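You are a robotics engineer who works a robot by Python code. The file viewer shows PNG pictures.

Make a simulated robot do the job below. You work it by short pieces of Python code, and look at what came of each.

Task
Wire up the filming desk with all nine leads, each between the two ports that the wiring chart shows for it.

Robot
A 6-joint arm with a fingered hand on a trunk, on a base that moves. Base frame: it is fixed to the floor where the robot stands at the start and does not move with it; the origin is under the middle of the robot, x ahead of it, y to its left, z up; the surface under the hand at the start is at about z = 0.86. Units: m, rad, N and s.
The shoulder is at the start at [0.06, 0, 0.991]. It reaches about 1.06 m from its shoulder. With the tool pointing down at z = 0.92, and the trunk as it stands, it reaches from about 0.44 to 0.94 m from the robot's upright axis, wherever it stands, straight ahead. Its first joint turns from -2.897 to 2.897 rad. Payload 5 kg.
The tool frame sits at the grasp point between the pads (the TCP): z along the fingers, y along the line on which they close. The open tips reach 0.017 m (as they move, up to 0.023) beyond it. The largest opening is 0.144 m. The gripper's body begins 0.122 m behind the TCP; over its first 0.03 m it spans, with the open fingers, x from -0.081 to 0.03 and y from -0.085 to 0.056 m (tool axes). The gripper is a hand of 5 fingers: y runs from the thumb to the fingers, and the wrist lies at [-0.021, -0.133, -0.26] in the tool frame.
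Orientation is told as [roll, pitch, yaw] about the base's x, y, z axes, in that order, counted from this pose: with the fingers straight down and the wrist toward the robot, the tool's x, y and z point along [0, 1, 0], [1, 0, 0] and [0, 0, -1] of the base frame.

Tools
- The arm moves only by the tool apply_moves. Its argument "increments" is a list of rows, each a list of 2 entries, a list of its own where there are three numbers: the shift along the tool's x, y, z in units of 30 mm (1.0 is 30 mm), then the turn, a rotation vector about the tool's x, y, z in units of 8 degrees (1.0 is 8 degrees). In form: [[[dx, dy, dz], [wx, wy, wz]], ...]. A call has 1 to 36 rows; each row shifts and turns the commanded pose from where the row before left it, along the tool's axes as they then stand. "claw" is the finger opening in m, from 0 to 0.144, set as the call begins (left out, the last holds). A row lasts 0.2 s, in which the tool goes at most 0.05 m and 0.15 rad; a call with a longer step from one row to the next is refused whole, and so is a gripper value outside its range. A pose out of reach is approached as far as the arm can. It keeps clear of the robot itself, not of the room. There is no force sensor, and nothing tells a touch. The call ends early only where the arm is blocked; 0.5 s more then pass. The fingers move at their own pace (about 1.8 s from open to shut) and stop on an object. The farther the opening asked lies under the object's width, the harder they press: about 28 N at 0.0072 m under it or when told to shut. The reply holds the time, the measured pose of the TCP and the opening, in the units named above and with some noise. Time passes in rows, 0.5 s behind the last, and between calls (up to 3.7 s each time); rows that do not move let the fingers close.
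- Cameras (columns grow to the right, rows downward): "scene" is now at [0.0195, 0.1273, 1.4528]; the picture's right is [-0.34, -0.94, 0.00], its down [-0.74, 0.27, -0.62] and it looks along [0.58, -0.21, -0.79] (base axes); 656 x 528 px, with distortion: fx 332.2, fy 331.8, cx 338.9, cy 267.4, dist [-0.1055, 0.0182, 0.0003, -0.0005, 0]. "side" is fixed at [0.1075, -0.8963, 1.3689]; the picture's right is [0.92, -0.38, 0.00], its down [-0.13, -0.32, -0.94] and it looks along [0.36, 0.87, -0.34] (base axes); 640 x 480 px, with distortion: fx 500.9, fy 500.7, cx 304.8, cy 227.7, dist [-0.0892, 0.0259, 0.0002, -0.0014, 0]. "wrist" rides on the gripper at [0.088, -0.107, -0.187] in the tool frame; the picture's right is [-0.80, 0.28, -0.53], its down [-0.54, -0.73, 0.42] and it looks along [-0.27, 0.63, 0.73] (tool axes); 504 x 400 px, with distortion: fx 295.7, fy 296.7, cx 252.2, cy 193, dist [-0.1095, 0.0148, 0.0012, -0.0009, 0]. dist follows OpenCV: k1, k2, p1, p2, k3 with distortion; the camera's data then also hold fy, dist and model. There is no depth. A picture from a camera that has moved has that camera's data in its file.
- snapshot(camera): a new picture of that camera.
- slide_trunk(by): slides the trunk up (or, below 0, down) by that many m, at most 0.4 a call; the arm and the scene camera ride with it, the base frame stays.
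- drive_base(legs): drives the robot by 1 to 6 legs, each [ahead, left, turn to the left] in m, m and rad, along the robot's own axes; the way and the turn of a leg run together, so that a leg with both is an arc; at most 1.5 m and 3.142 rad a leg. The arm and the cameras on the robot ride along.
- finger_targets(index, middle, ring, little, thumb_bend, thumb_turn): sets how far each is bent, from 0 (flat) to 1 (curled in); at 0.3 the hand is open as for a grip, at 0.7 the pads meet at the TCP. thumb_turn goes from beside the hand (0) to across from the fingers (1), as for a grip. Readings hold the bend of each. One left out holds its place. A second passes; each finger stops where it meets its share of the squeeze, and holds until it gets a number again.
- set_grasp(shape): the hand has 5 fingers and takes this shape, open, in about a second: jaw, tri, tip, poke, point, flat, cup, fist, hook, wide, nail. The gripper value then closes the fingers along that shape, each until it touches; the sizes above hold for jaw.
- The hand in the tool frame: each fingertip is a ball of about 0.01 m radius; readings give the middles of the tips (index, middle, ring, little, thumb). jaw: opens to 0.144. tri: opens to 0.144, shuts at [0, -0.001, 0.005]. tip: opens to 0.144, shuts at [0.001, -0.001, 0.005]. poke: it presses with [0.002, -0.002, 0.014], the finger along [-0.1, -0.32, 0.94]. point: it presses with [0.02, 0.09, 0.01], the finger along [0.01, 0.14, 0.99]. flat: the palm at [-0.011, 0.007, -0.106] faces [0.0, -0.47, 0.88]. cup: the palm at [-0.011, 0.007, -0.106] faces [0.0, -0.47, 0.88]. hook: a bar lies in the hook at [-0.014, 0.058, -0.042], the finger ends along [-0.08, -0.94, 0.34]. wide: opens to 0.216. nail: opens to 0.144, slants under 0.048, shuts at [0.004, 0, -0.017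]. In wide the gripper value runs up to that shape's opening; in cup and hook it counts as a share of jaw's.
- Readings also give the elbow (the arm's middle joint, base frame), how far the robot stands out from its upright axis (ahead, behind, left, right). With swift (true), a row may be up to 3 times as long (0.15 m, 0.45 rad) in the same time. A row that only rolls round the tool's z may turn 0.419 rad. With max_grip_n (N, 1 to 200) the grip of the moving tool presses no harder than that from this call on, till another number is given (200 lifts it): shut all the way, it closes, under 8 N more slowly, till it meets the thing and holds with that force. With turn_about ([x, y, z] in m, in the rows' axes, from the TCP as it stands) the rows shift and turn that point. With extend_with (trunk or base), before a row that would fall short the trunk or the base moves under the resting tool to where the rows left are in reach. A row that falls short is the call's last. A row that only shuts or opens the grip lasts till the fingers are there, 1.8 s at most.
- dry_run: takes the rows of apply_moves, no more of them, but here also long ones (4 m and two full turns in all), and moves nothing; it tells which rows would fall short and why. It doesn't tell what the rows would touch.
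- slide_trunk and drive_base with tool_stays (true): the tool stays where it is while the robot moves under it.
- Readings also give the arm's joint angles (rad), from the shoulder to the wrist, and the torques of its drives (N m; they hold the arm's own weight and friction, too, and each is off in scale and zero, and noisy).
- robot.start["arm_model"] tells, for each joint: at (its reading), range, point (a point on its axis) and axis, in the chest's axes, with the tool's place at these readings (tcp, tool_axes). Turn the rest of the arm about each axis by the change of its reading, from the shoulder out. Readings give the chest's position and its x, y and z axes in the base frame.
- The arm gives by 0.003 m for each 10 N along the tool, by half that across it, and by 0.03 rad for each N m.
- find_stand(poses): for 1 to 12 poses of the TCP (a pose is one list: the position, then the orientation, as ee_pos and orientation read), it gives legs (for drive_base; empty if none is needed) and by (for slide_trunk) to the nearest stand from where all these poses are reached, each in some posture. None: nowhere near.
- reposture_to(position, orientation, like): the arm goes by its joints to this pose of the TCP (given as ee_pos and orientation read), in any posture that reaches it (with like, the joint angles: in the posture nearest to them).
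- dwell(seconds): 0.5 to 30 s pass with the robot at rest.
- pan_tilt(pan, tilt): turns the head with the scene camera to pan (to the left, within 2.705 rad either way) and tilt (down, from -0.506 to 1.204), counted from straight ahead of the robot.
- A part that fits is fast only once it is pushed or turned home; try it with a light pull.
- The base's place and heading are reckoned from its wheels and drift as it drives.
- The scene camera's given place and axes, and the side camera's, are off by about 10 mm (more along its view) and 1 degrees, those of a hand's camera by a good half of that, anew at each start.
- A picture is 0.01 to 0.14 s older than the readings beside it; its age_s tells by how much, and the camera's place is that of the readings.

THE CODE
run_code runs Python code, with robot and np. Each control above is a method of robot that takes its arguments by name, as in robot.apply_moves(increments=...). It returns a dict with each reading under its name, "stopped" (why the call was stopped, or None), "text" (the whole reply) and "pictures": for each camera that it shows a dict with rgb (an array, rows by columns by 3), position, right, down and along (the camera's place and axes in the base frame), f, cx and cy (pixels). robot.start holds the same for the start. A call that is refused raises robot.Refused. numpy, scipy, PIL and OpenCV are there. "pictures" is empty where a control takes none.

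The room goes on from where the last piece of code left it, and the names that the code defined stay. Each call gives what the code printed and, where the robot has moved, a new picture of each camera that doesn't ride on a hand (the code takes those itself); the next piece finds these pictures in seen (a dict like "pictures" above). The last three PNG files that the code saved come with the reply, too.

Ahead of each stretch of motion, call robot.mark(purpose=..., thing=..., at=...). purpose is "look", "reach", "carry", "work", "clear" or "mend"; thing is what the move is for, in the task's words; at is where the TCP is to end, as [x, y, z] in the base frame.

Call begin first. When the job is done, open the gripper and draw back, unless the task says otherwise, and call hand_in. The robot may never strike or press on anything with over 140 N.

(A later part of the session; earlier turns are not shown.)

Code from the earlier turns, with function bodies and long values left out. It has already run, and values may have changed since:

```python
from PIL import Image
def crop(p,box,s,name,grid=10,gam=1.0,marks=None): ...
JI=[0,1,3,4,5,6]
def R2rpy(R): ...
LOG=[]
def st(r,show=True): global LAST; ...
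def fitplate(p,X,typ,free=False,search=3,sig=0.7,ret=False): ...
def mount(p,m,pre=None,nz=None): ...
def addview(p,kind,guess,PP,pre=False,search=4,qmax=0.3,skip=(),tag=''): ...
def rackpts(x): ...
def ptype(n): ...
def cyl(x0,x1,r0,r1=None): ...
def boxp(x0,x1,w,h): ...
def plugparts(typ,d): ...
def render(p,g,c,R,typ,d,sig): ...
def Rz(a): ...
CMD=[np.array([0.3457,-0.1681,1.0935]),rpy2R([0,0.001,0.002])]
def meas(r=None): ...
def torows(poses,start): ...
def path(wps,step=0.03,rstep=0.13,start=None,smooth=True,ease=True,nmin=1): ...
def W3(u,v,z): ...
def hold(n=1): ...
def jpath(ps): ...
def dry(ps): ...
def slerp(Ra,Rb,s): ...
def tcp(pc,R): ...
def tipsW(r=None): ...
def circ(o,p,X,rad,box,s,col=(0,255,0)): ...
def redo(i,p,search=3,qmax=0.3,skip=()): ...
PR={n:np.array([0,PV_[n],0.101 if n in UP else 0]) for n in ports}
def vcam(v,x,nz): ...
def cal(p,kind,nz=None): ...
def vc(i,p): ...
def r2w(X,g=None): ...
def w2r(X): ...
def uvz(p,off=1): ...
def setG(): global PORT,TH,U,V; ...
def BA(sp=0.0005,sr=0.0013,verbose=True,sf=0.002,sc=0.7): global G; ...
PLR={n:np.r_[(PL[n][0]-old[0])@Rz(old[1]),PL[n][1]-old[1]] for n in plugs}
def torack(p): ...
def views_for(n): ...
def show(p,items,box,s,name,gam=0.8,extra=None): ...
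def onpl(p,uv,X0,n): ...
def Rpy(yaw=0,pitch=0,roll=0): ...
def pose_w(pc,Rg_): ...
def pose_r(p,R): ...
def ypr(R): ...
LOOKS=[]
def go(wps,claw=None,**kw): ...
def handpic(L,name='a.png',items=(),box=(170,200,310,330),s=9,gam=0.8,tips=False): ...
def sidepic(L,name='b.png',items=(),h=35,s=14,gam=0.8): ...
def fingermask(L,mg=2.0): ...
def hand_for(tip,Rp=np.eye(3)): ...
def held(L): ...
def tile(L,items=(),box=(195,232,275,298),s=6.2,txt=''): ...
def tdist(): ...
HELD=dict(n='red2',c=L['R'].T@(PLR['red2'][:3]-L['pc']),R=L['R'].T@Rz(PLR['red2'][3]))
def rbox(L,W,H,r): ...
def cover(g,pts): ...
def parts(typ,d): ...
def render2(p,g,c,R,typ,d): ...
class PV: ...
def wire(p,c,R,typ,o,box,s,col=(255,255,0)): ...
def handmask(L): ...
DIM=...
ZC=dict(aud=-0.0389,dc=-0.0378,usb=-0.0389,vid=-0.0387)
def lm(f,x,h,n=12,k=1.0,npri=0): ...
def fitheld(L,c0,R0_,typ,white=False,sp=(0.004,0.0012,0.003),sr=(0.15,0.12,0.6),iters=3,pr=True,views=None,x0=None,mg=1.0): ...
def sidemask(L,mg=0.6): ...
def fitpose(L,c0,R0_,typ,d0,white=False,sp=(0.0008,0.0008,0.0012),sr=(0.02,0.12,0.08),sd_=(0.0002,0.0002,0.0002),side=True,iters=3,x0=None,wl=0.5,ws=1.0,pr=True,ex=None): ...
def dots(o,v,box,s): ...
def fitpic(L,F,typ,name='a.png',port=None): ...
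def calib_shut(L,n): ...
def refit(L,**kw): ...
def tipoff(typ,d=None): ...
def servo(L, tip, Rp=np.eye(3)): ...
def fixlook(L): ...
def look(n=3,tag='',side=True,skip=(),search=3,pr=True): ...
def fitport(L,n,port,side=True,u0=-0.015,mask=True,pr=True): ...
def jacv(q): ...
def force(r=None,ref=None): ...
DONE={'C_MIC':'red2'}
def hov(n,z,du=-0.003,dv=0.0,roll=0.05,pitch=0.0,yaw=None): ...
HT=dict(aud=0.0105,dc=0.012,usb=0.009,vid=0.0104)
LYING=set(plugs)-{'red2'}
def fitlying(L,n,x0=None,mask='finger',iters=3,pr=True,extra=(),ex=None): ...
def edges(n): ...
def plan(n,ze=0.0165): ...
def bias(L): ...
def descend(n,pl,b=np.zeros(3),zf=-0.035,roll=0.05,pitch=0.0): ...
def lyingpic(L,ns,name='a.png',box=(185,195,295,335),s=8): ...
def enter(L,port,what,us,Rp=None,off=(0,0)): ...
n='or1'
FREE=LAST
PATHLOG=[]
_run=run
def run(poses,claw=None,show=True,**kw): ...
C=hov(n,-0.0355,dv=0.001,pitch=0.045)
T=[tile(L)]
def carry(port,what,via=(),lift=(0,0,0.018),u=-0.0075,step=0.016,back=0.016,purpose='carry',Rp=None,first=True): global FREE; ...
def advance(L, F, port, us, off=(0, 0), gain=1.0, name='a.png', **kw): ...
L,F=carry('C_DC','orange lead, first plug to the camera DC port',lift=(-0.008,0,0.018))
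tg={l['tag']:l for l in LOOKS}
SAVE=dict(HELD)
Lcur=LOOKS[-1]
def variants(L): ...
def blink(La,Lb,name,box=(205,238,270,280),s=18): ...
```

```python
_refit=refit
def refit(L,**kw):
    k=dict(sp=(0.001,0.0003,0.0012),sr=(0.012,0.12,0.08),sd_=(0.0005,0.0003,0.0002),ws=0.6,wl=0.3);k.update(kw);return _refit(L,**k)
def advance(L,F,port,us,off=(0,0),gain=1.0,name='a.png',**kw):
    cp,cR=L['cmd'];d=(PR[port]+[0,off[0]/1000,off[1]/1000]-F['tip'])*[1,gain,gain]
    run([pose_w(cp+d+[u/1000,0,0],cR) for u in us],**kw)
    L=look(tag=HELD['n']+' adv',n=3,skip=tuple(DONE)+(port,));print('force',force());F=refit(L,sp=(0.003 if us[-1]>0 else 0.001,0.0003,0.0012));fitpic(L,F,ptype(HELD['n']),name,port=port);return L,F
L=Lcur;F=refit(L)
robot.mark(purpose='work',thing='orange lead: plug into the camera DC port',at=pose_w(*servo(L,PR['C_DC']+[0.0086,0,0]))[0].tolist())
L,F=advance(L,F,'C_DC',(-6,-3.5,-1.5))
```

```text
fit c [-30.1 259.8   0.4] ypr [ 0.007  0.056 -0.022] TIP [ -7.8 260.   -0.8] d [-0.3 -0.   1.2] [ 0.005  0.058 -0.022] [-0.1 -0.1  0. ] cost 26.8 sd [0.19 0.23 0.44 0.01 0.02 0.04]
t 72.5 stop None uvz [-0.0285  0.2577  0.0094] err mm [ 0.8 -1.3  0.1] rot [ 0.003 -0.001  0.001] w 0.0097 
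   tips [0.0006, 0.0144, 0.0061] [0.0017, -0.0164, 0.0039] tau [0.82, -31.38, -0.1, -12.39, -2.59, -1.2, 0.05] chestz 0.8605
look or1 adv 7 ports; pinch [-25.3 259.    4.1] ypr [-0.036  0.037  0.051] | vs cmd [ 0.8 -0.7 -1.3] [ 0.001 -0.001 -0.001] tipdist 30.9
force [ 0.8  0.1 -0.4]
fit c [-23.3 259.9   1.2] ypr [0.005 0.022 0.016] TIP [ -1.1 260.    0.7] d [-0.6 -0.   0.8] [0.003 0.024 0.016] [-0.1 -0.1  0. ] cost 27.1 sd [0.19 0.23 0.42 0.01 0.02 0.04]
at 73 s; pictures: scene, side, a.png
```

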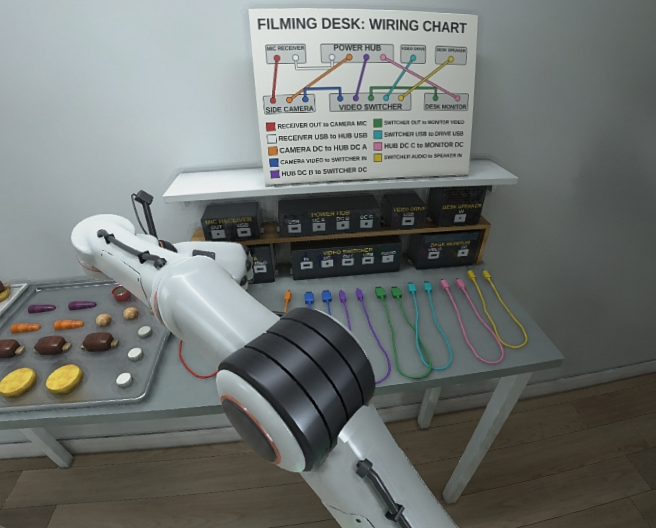

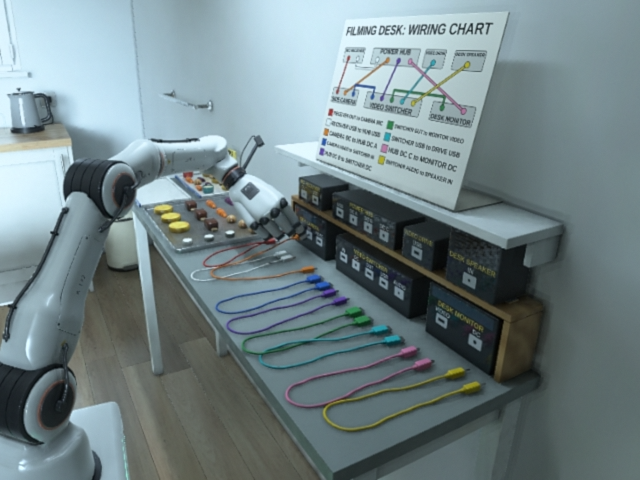

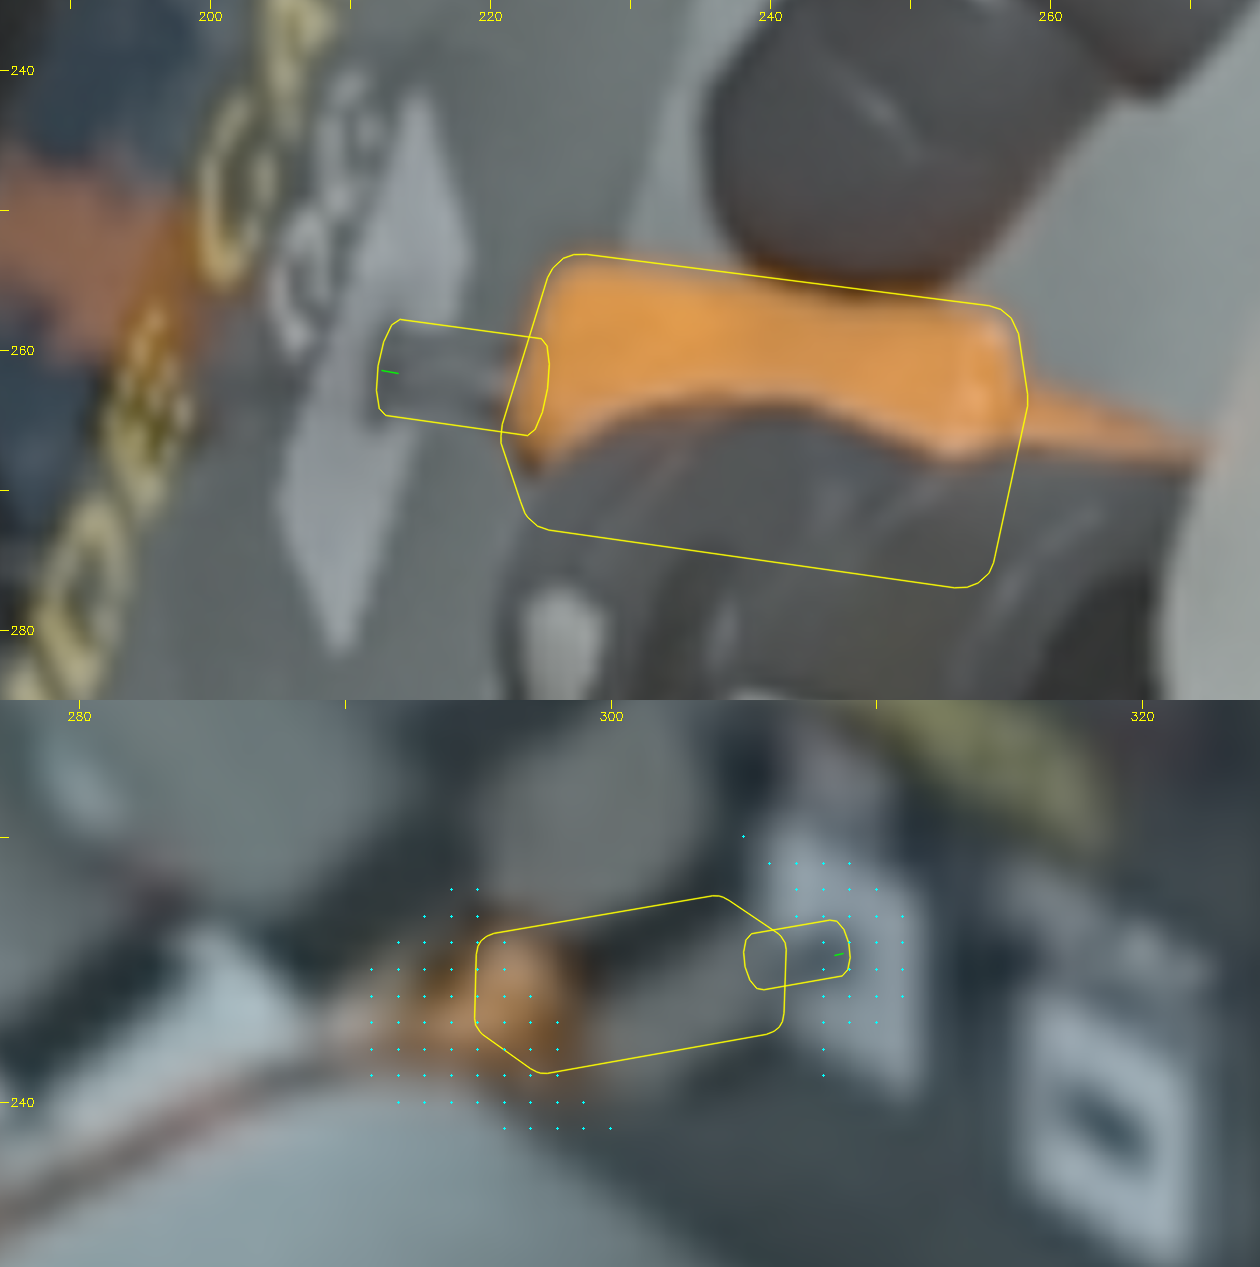

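```python
L,F=advance(L,F,'C_DC',(0.5,2.2),gain=0.6)
```

```text
t 73.4 stop None uvz [-0.0258  0.259   0.0092] err mm [ 0.2 -0.1  0.4] rot [ 0.001 -0.001  0.001] w 0.0095 
   tips [0.0006, 0.0144, 0.0061] [0.0017, -0.0164, 0.0039] tau [1.19, -31.15, -0.33, -12.42, -2.82, -1.65, 0.09] chestz 0.8605
look or1 adv 6 ports; pinch [-22.9 259.5   4.2] ypr [-0.036  0.037  0.051] | vs cmd [-0.1 -0.2 -0.8] [ 0.001 -0.002 -0.001] tipdist 30.9
force [ 3.   0.5 -0.9]
fit c [-21.8 260.4   1.7] ypr [0.002 0.008 0.023] TIP [  0.4 260.5   1.5] d [-1.4 -0.   1.2] [0.001 0.009 0.024] [-0.2 -0.1  0. ] cost 23.1 sd [0.21 0.23 0.43 0.01 0.02 0.05]
at 73 s; pictures: scene, side, a.png
```

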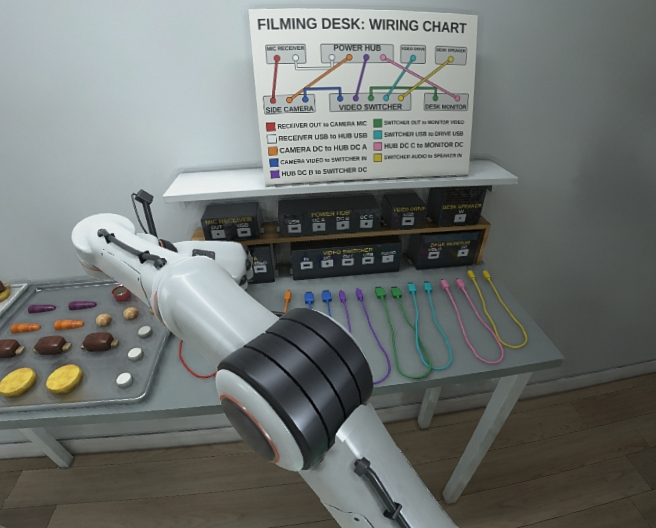

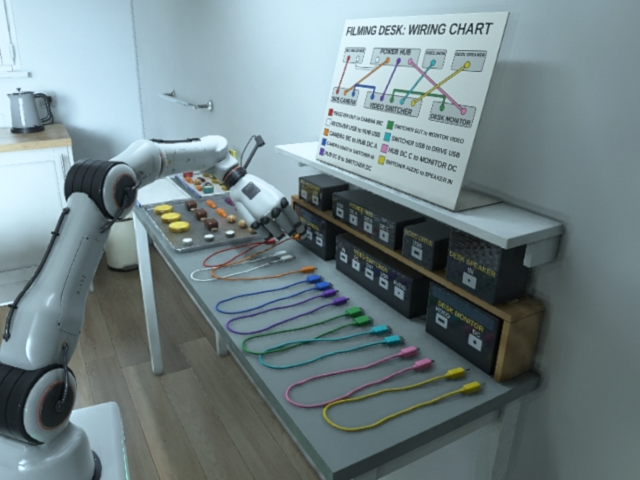

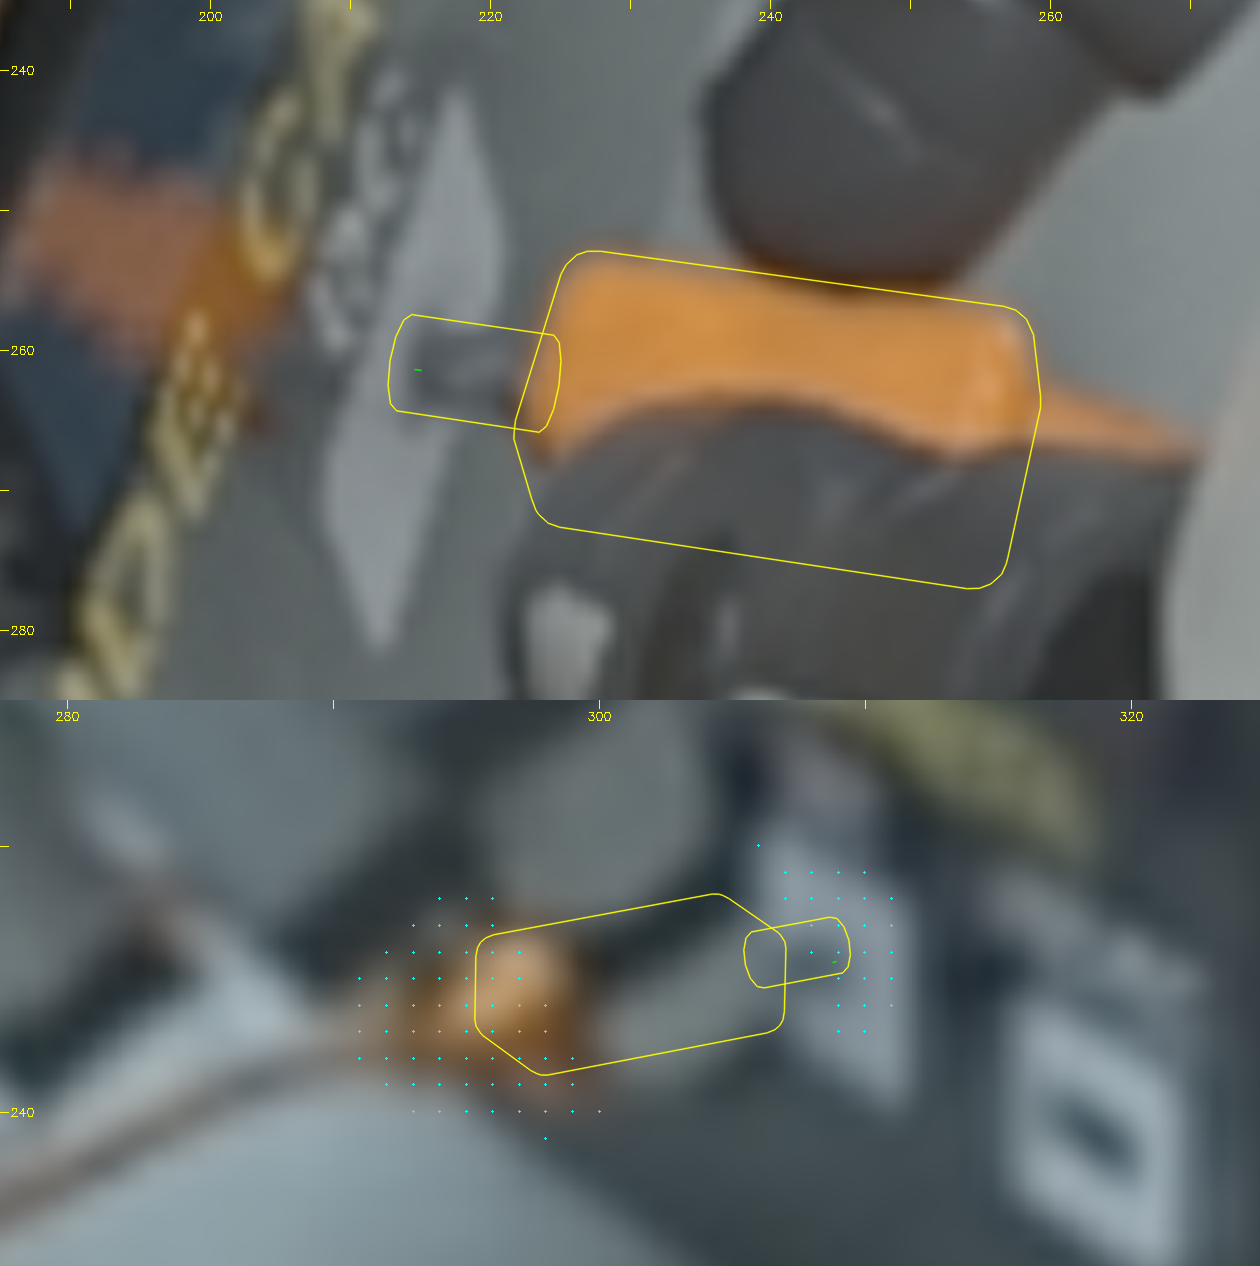

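```python
import inspect
print(DIM,HT,ZC,HELD)
print(pose_r(*CMD)[0],ypr(pose_r(*CMD)[1]))
L=look(tag='or1 again',n=6,skip=tuple(DONE)+('C_DC',));print(force());F=refit(L);fitpic(L,F,'dc',port='C_DC')
crop(L['cam'],(130,150,330,330),6,'b.png',gam=0.7)
```

```text
{'aud': [0.0277, 0.0122, 0.0102, 0.0136, 0.0035, 0.0035, 0.0078, 0.0039, 0.0025], 'dc': [0.0277, 0.0137, 0.0105, 0.0086, 0.0055, 0.0055, 0.0076, 0.0038, 0.002], 'usb': [0.0283, 0.018, 0.0088, 0.008, 0.012, 0.0045, 0.007, 0.0036, 0.002], 'vid': [0.0275, 0.0217, 0.0104, 0.0084, 0.014, 0.004, 0.0072, 0.0039, 0.002]} {'aud': 0.0105, 'dc': 0.012, 'usb': 0.009, 'vid': 0.0104} {'aud': -0.0389, 'dc': -0.0378, 'usb': -0.0389, 'vid': -0.0387} {'n': 'or1', 'c': array([ 0.0012,  0.0009, -0.0025]), 'R': array([[ 0.9988, -0.0391, -0.0284],
       [ 0.0399,  0.9988,  0.028 ],
       [ 0.0272, -0.0291,  0.9992]]), 'd': array([0.0274, 0.013 , 0.0105, 0.0086, 0.0055, 0.0055, 0.0076, 0.0038, 0.002 ]), 'c0': array([ 0.0027,  0.0008, -0.0036]), 'R0': array([[ 0.9986, -0.0372, -0.0383],
       [ 0.0391,  0.9979,  0.0516],
       [ 0.0363, -0.0531,  0.9979]])}
[-0.0228  0.2597  0.005 ] [-0.0372  0.0383  0.0517]
look or1 again 5 ports; pinch [-22.9 259.5   4.2] ypr [-0.036  0.036  0.051] | vs cmd [-0.1 -0.2 -0.8] [ 0.001 -0.002 -0.001] tipdist 30.9
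[ 3.   0.5 -0.9]
fit c [-21.7 260.4   1.6] ypr [0.002 0.011 0.024] TIP [  0.5 260.5   1.4] d [-1.4 -0.1  1.2] [0.001 0.012 0.025] [-0.2 -0.1  0. ] cost 26.4 sd [0.2  0.23 0.42 0.01 0.02 0.05]
at 73 s; pictures: a.png, b.png
```

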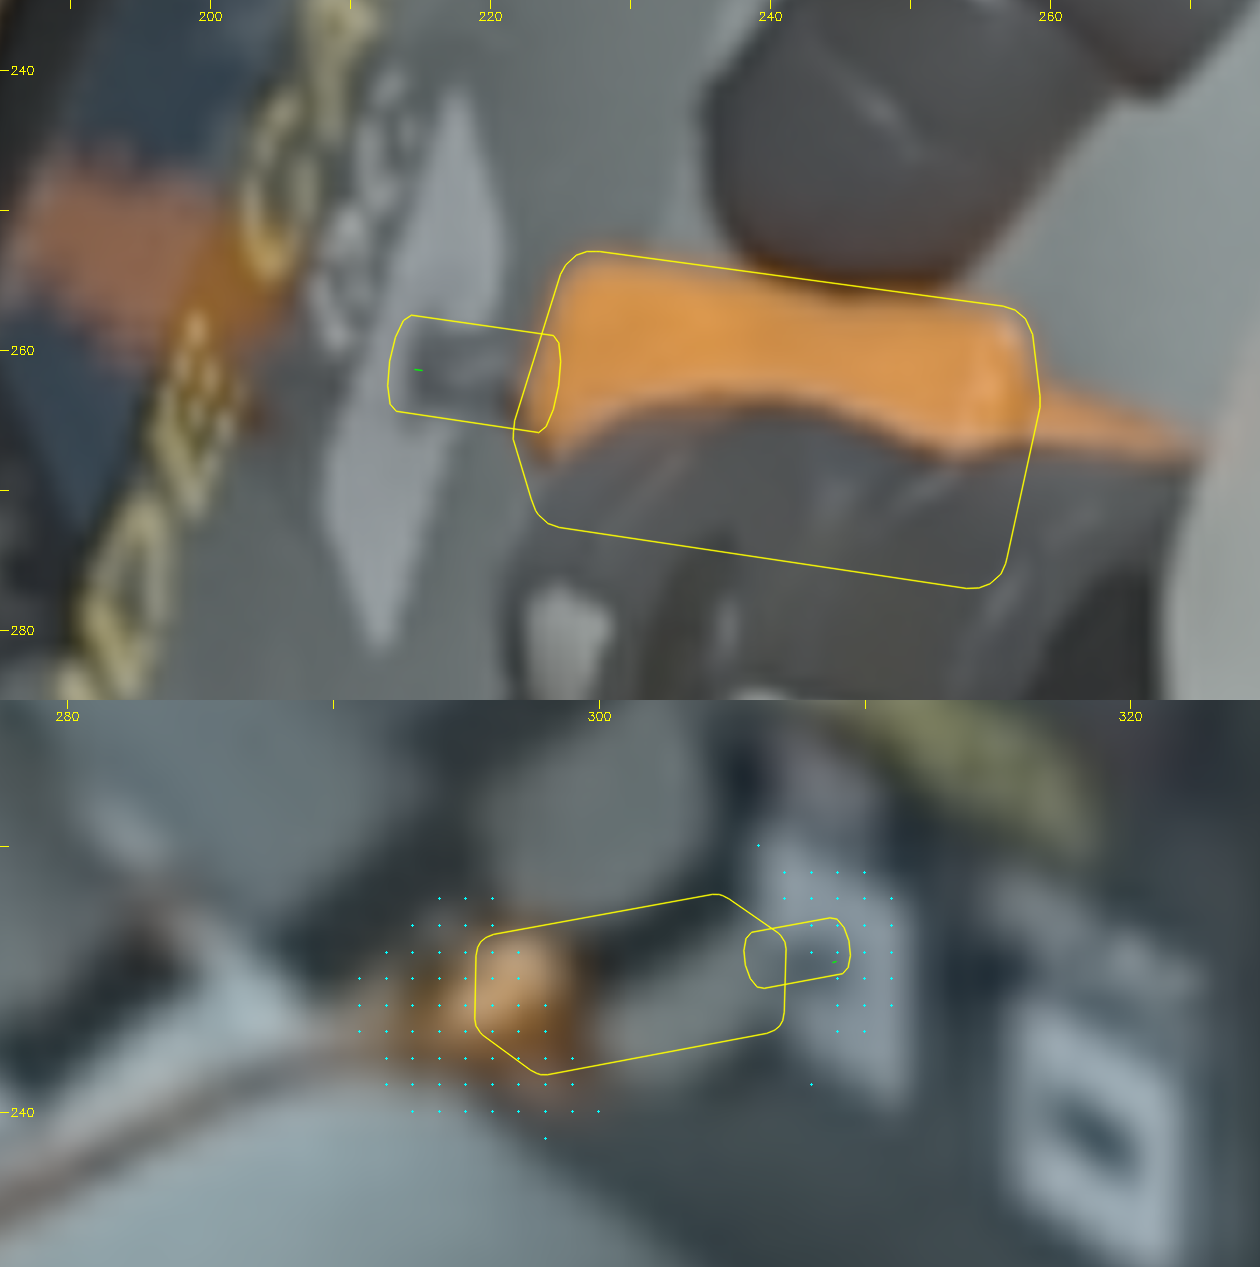

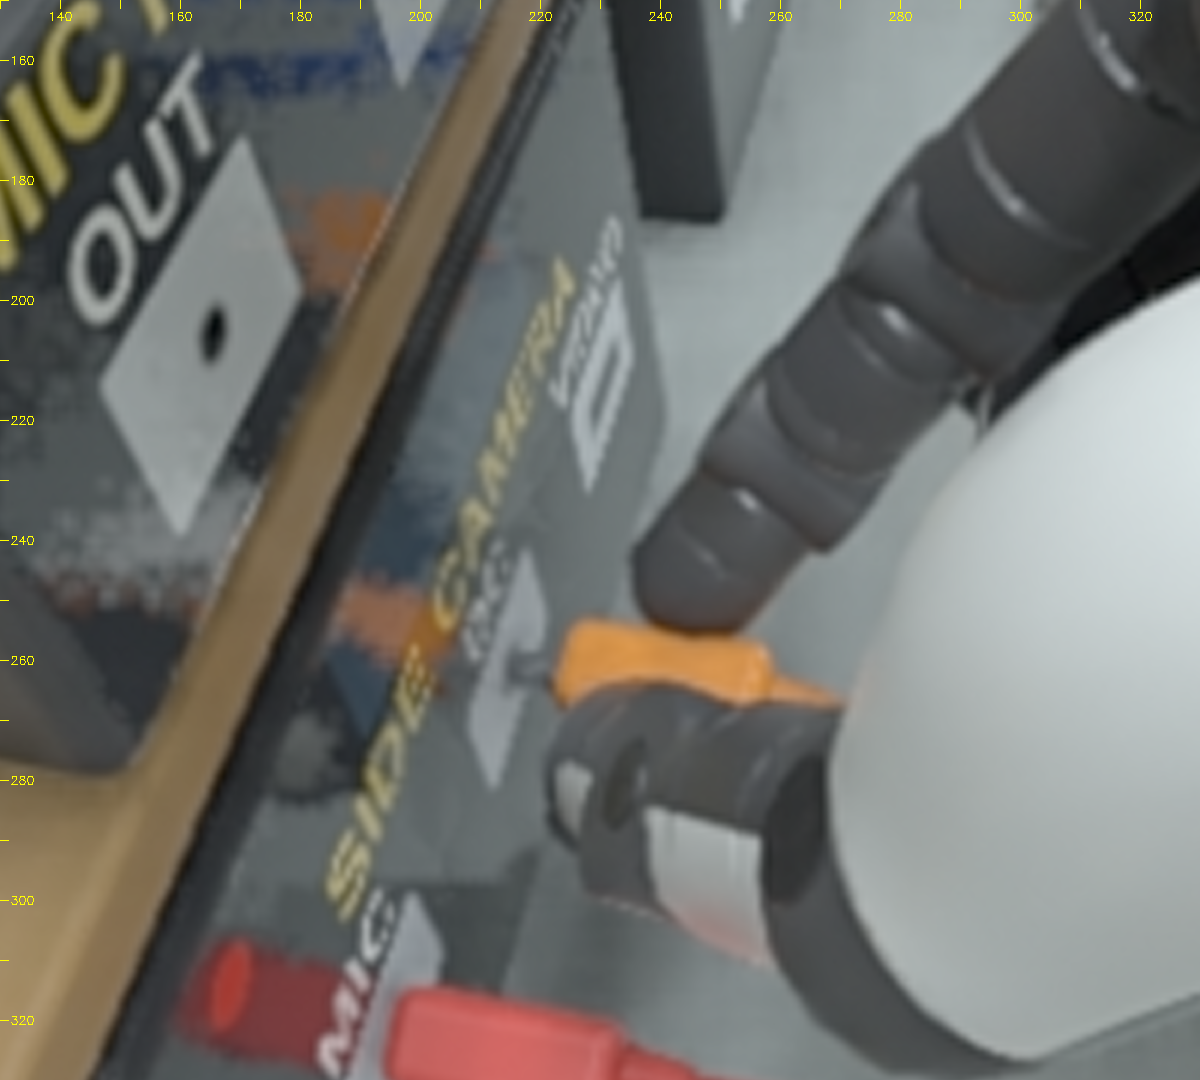

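```python
cp,cR=L['cmd']
robot.mark(purpose='carry',thing='orange lead plug into camera DC port',at=pose_w(cp+[0.002,-0.0004,-0.0012],cR)[0].tolist())
run([pose_w(cp+np.array(d)/1000,cR) for d in [(-1.5,0,0),(-1.7,-0.4,-1.2),(-1.2,-0.4,-1.2)]])
L=look(tag='or1 re',n=4,skip=tuple(DONE)+('C_DC',));print(force());F=refit(L,sp=(0.003,0.0003,0.002));fitpic(L,F,'dc',port='C_DC')
crop(L['cam'],(195,235,245,285),22,'b.png',gam=0.7)
```

```text
t 74.5 stop None uvz [-0.0277  0.2578  0.0071] err mm [-0.4 -0.9 -0.5] rot [ 0.002 -0.005  0.003] w 0.0067 
   tips [0.0021, 0.0141, 0.0059] [0.0025, -0.016, 0.0053] tau [1.97, -30.92, -0.22, -12.39, -2.76, -1.25, 0.04] chestz 0.8605
look or1 re 5 ports; pinch [-24.  259.    3.1] ypr [-0.035  0.035  0.052] | vs cmd [ 0.  -0.3 -0.6] [ 0.003 -0.003  0.   ] tipdist 30.1
[ 2. -1. -1.]
fit c [-21.7 260.   -0.1] ypr [ 0.006 -0.028  0.01 ] TIP [  0.6 260.1   0.6] d [-0.4  0.1  0.4] [ 0.003 -0.025  0.01 ] [-0.1 -0.   0. ] cost 24.9 sd [0.21 0.25 0.47 0.01 0.02 0.05]
at 74 s; pictures: scene, side, a.png, b.png
```

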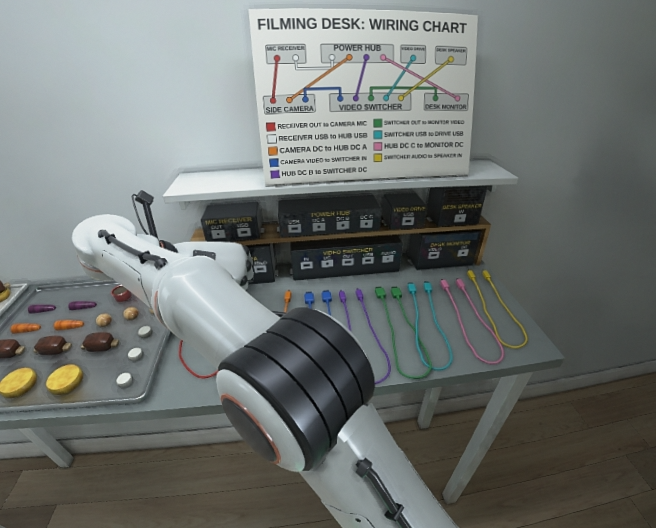

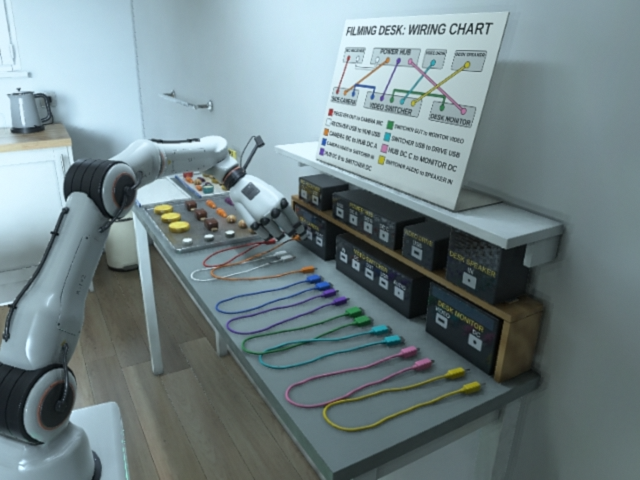

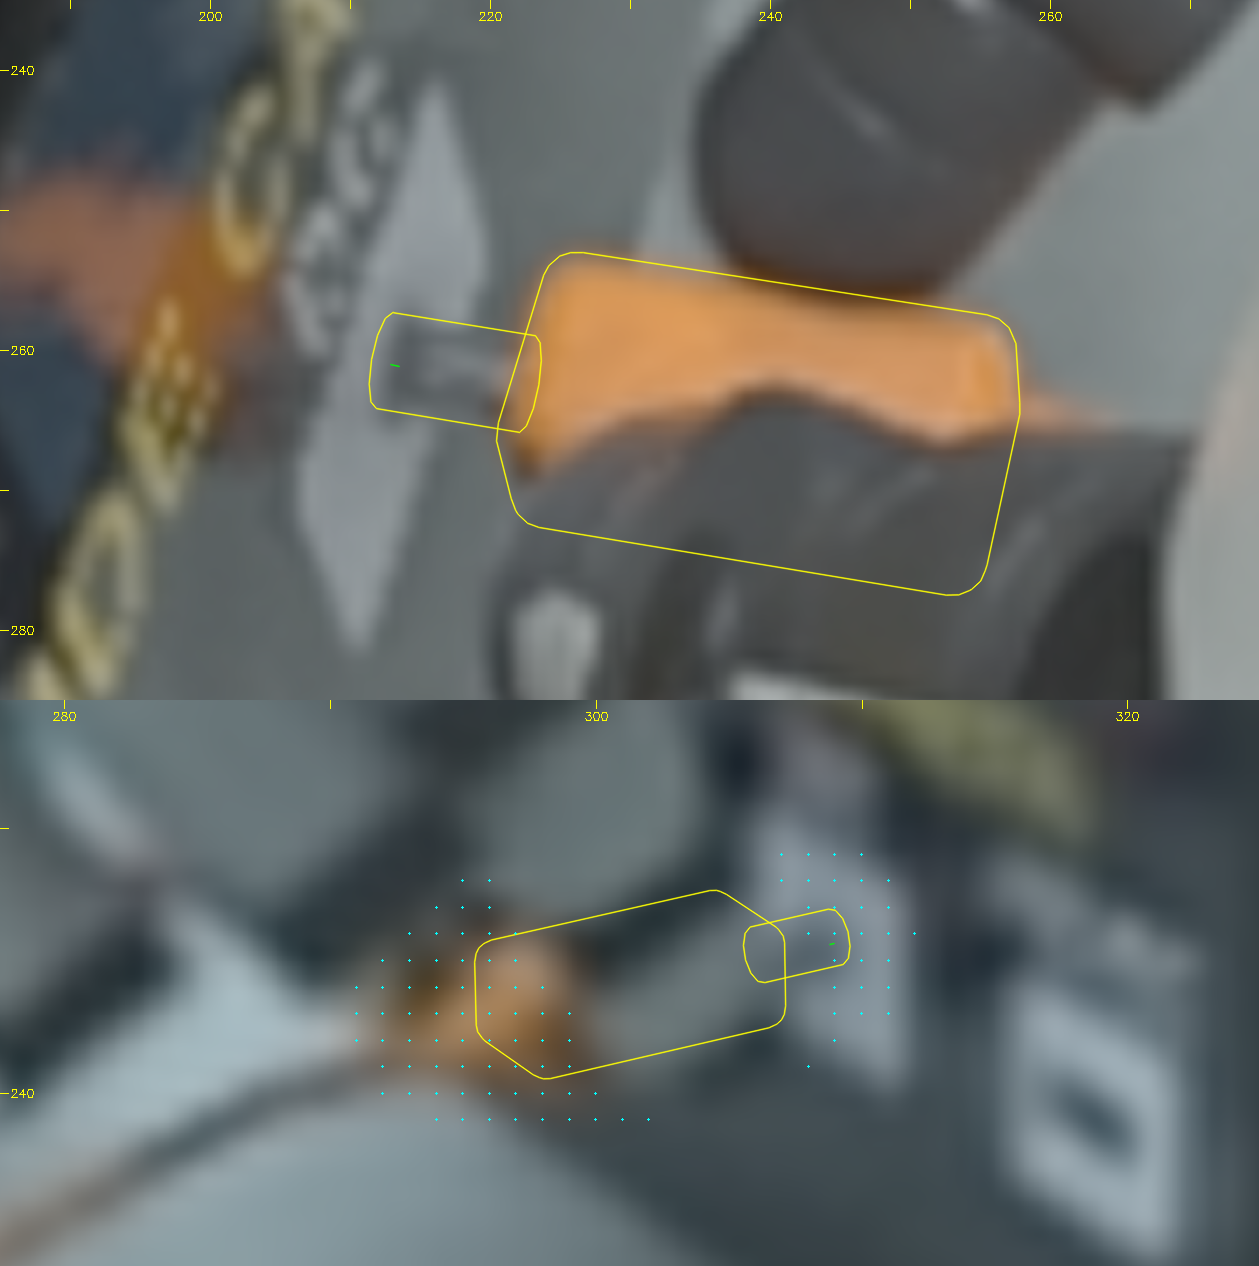

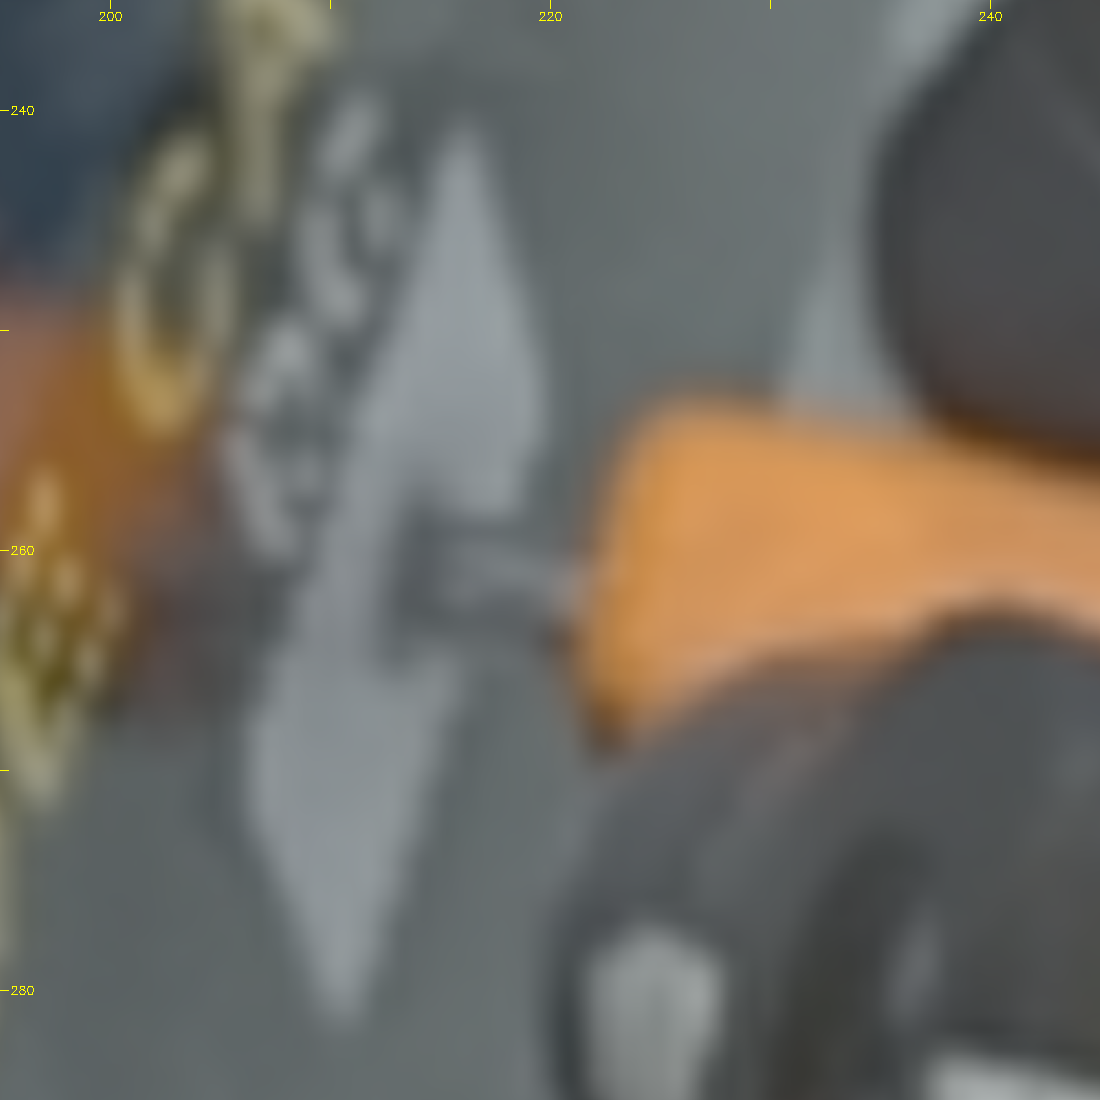

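```python
cp,cR=L['cmd']
run([pose_w(cp+np.array(d)/1000,cR) for d in [(1,0,-0.2),(2.0,0,-0.2)]])
L=look(tag='or1 in',n=4,skip=tuple(DONE)+('C_DC',));print(force());F=refit(L,sp=(0.003,0.0003,0.002));fitpic(L,F,'dc',port='C_DC')
crop(L['cam'],(195,235,245,285),22,'b.png',gam=0.7)
```

```text
t 75.4 stop None uvz [-0.0253  0.2585  0.0086] err mm [-0.  -0.1  1.2] rot [ 0.001 -0.003  0.001] w 0.0084 
   tips [0.0001, 0.0146, 0.0065] [0.0006, -0.0159, 0.0039] tau [2.15, -30.93, -0.11, -12.18, -3.01, -1.61, 0.09] chestz 0.8605
look or1 in 5 ports; pinch [-22.6 259.5   3. ] ypr [-0.035  0.036  0.052] | vs cmd [-0.6  0.2 -0.6] [ 0.002 -0.002  0.   ] tipdist 30.6
[ 3.7 -0.8 -1.2]
fit c [-21.2 260.4   0.2] ypr [ 0.004 -0.038 -0.009] TIP [  1.  260.5   1.1] d [-1.4  0.1  0.8] [ 0.002 -0.036 -0.009] [-0.1 -0.   0. ] cost 30.0 sd [0.2  0.24 0.45 0.01 0.02 0.05]
at 75 s; pictures: scene, side, a.png, b.png
```

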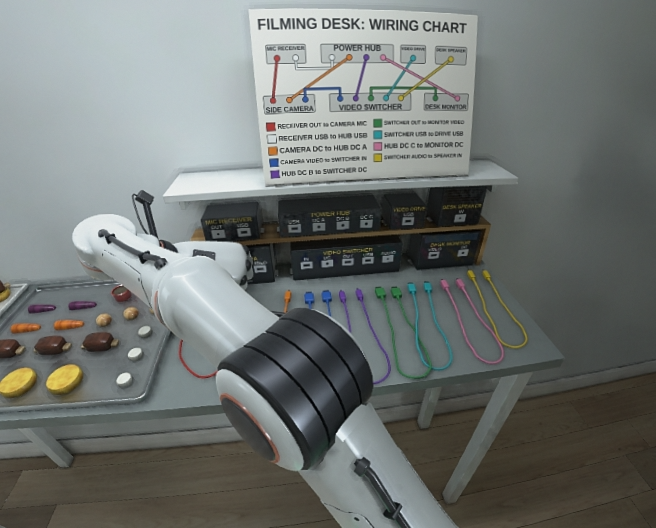

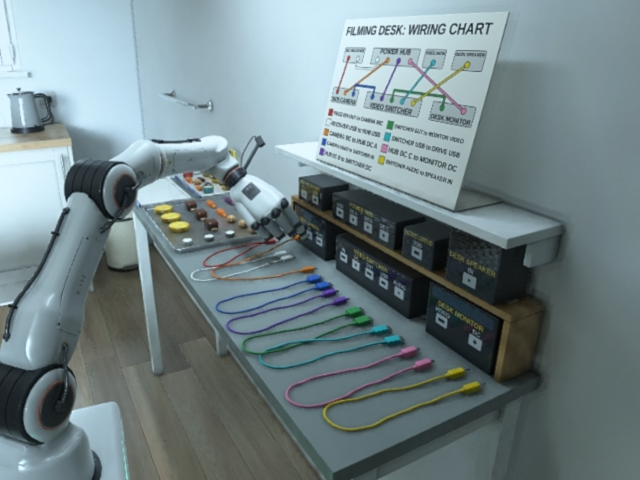

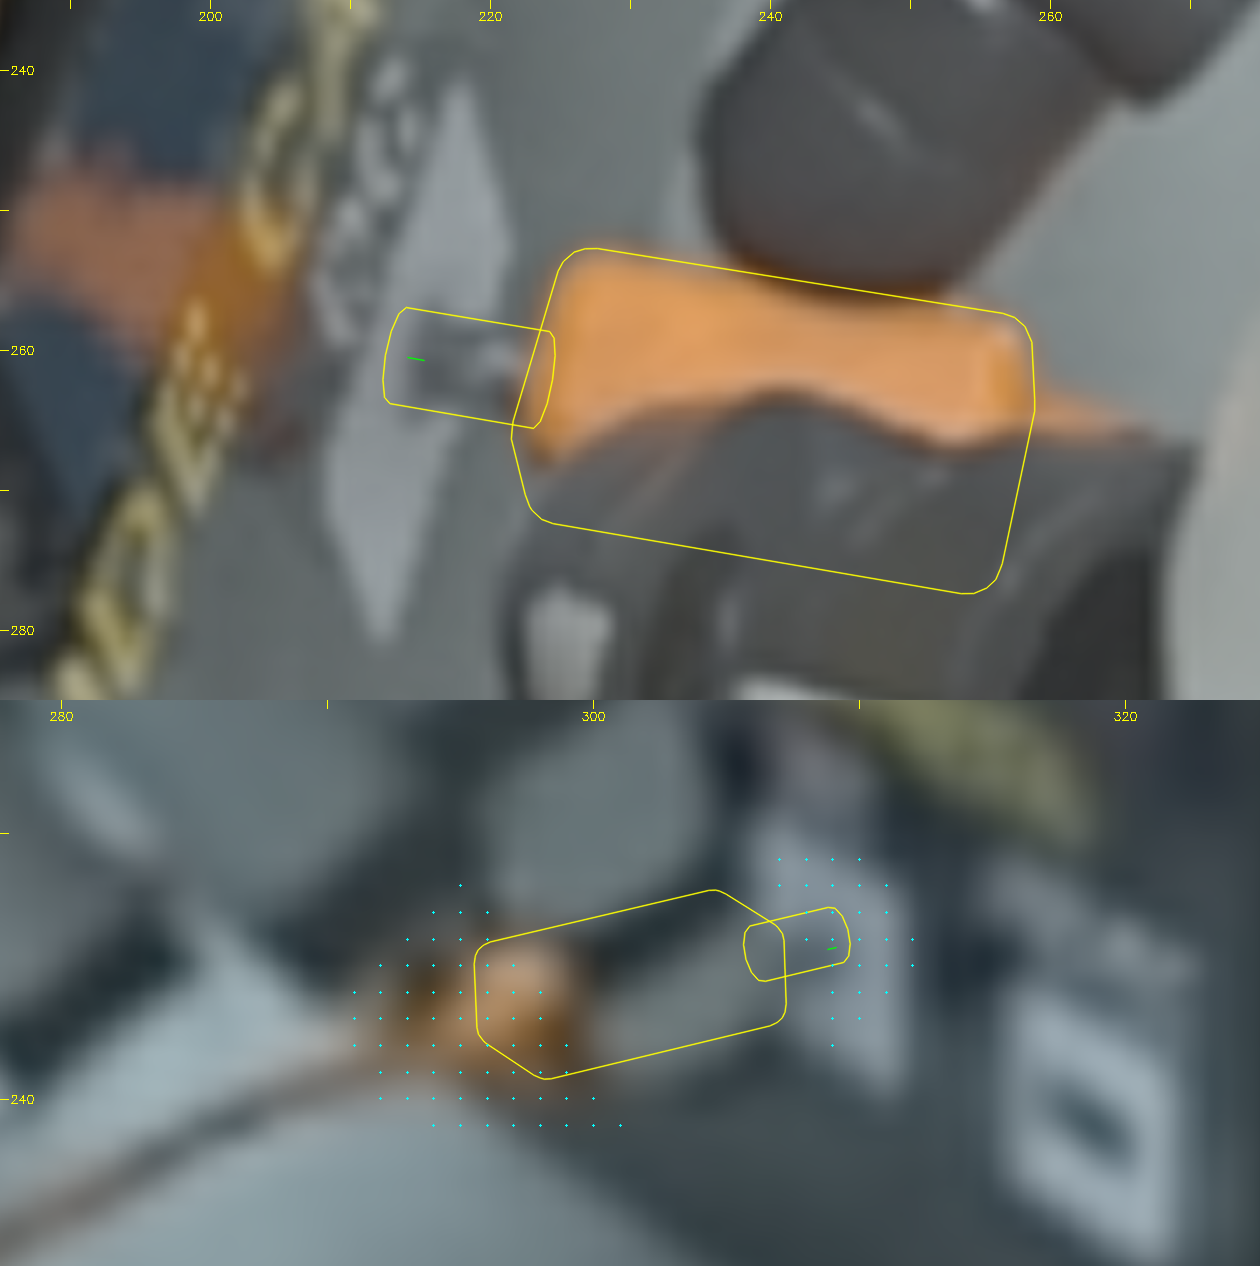

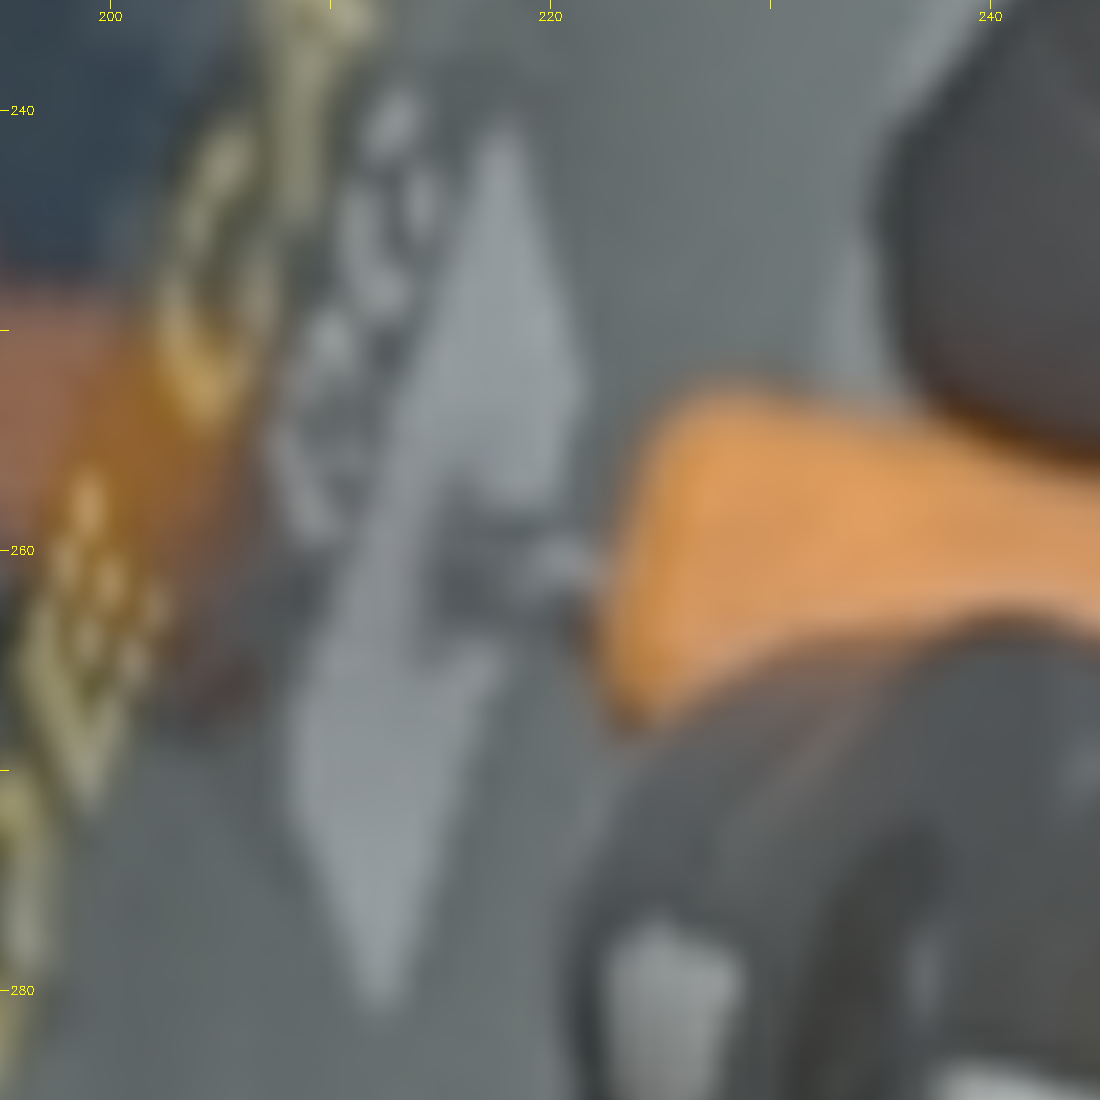

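```python
for i,l in enumerate(LOOKS):
    print(i,l.get('tag'),(l['pc']*1000).round(1),(l['cmd'][0]*1000).round(1),l['r']['t'],np.array(l['r']['joint torques'])[JI])
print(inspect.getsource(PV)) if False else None
```

```text
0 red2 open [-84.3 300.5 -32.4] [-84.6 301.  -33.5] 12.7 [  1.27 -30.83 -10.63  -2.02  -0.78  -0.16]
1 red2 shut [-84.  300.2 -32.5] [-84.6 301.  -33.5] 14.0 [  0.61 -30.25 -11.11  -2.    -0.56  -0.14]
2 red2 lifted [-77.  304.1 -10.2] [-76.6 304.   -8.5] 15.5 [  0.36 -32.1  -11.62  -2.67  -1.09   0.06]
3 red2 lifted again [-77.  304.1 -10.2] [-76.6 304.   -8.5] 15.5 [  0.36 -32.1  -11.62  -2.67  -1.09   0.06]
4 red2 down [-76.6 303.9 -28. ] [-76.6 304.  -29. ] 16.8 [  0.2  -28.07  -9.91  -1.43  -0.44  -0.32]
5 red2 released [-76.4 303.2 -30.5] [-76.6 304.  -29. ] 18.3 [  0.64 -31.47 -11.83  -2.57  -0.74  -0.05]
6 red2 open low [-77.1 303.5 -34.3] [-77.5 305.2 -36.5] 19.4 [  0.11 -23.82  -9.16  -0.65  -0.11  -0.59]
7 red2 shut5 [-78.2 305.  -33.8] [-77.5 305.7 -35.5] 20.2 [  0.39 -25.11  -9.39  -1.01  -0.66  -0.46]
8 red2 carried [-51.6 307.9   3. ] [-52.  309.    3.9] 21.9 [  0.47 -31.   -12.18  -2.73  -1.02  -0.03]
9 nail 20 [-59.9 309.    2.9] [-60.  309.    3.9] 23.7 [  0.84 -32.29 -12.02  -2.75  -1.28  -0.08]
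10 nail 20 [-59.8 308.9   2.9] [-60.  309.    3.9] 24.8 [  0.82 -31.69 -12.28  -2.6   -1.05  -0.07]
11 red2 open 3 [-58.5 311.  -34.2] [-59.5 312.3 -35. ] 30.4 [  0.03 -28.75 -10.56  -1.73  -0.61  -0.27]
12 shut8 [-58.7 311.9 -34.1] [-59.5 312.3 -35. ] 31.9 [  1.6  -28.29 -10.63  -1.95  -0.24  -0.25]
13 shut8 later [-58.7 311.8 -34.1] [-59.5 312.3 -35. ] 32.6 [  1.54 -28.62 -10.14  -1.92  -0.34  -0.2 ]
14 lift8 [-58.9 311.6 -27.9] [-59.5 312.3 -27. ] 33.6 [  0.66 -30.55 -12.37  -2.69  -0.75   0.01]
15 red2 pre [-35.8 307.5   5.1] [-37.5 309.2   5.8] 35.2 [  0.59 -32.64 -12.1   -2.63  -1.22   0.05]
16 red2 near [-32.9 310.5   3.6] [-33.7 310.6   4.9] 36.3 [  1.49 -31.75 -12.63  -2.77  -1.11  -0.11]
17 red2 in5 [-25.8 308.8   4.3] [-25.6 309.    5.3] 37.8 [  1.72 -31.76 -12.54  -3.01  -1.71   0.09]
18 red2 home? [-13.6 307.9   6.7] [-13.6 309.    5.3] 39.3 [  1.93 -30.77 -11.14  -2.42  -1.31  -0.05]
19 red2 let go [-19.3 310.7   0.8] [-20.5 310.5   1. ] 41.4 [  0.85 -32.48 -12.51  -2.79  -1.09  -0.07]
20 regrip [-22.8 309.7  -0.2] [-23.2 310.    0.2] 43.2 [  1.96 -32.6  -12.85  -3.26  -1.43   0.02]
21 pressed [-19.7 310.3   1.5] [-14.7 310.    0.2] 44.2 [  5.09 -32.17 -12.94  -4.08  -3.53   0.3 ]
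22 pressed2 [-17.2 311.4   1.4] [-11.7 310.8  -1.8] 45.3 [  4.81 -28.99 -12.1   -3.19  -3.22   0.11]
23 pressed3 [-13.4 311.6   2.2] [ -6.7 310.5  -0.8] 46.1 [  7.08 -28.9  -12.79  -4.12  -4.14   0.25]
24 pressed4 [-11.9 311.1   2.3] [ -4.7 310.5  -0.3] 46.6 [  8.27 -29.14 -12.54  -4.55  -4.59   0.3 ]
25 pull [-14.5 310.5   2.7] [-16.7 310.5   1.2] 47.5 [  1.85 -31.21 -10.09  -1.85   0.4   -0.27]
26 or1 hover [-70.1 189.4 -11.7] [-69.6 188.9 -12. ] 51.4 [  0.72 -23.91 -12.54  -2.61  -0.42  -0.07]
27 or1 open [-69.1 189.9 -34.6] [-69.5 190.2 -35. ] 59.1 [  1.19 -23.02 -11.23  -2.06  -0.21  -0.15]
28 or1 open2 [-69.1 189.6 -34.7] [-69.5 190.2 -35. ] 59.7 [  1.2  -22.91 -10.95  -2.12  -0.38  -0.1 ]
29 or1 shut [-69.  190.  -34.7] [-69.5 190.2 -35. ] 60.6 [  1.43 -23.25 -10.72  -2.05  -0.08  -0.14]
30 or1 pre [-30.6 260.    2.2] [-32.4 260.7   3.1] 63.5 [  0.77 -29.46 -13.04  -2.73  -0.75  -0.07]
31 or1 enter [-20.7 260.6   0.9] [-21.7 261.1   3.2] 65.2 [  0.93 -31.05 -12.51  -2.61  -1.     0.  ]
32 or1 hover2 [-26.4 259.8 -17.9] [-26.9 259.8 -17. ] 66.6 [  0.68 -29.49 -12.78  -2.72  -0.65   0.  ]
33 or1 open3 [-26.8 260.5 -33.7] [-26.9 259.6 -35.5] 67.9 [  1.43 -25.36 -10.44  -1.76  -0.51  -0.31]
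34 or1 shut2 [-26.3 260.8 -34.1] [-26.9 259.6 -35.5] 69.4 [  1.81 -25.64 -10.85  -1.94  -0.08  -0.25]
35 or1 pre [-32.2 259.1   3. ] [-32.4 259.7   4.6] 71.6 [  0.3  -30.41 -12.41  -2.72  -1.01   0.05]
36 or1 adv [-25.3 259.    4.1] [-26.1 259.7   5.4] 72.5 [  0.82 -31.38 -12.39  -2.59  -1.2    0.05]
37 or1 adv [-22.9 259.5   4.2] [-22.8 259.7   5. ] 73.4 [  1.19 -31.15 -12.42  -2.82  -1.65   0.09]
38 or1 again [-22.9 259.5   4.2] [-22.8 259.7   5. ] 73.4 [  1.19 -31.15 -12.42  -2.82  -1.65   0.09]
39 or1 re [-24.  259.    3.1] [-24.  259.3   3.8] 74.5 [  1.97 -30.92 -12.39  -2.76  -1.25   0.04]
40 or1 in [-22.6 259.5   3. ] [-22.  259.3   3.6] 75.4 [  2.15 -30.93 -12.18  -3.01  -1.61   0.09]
at 75 s; pictures: none, as the robot has not moved
```

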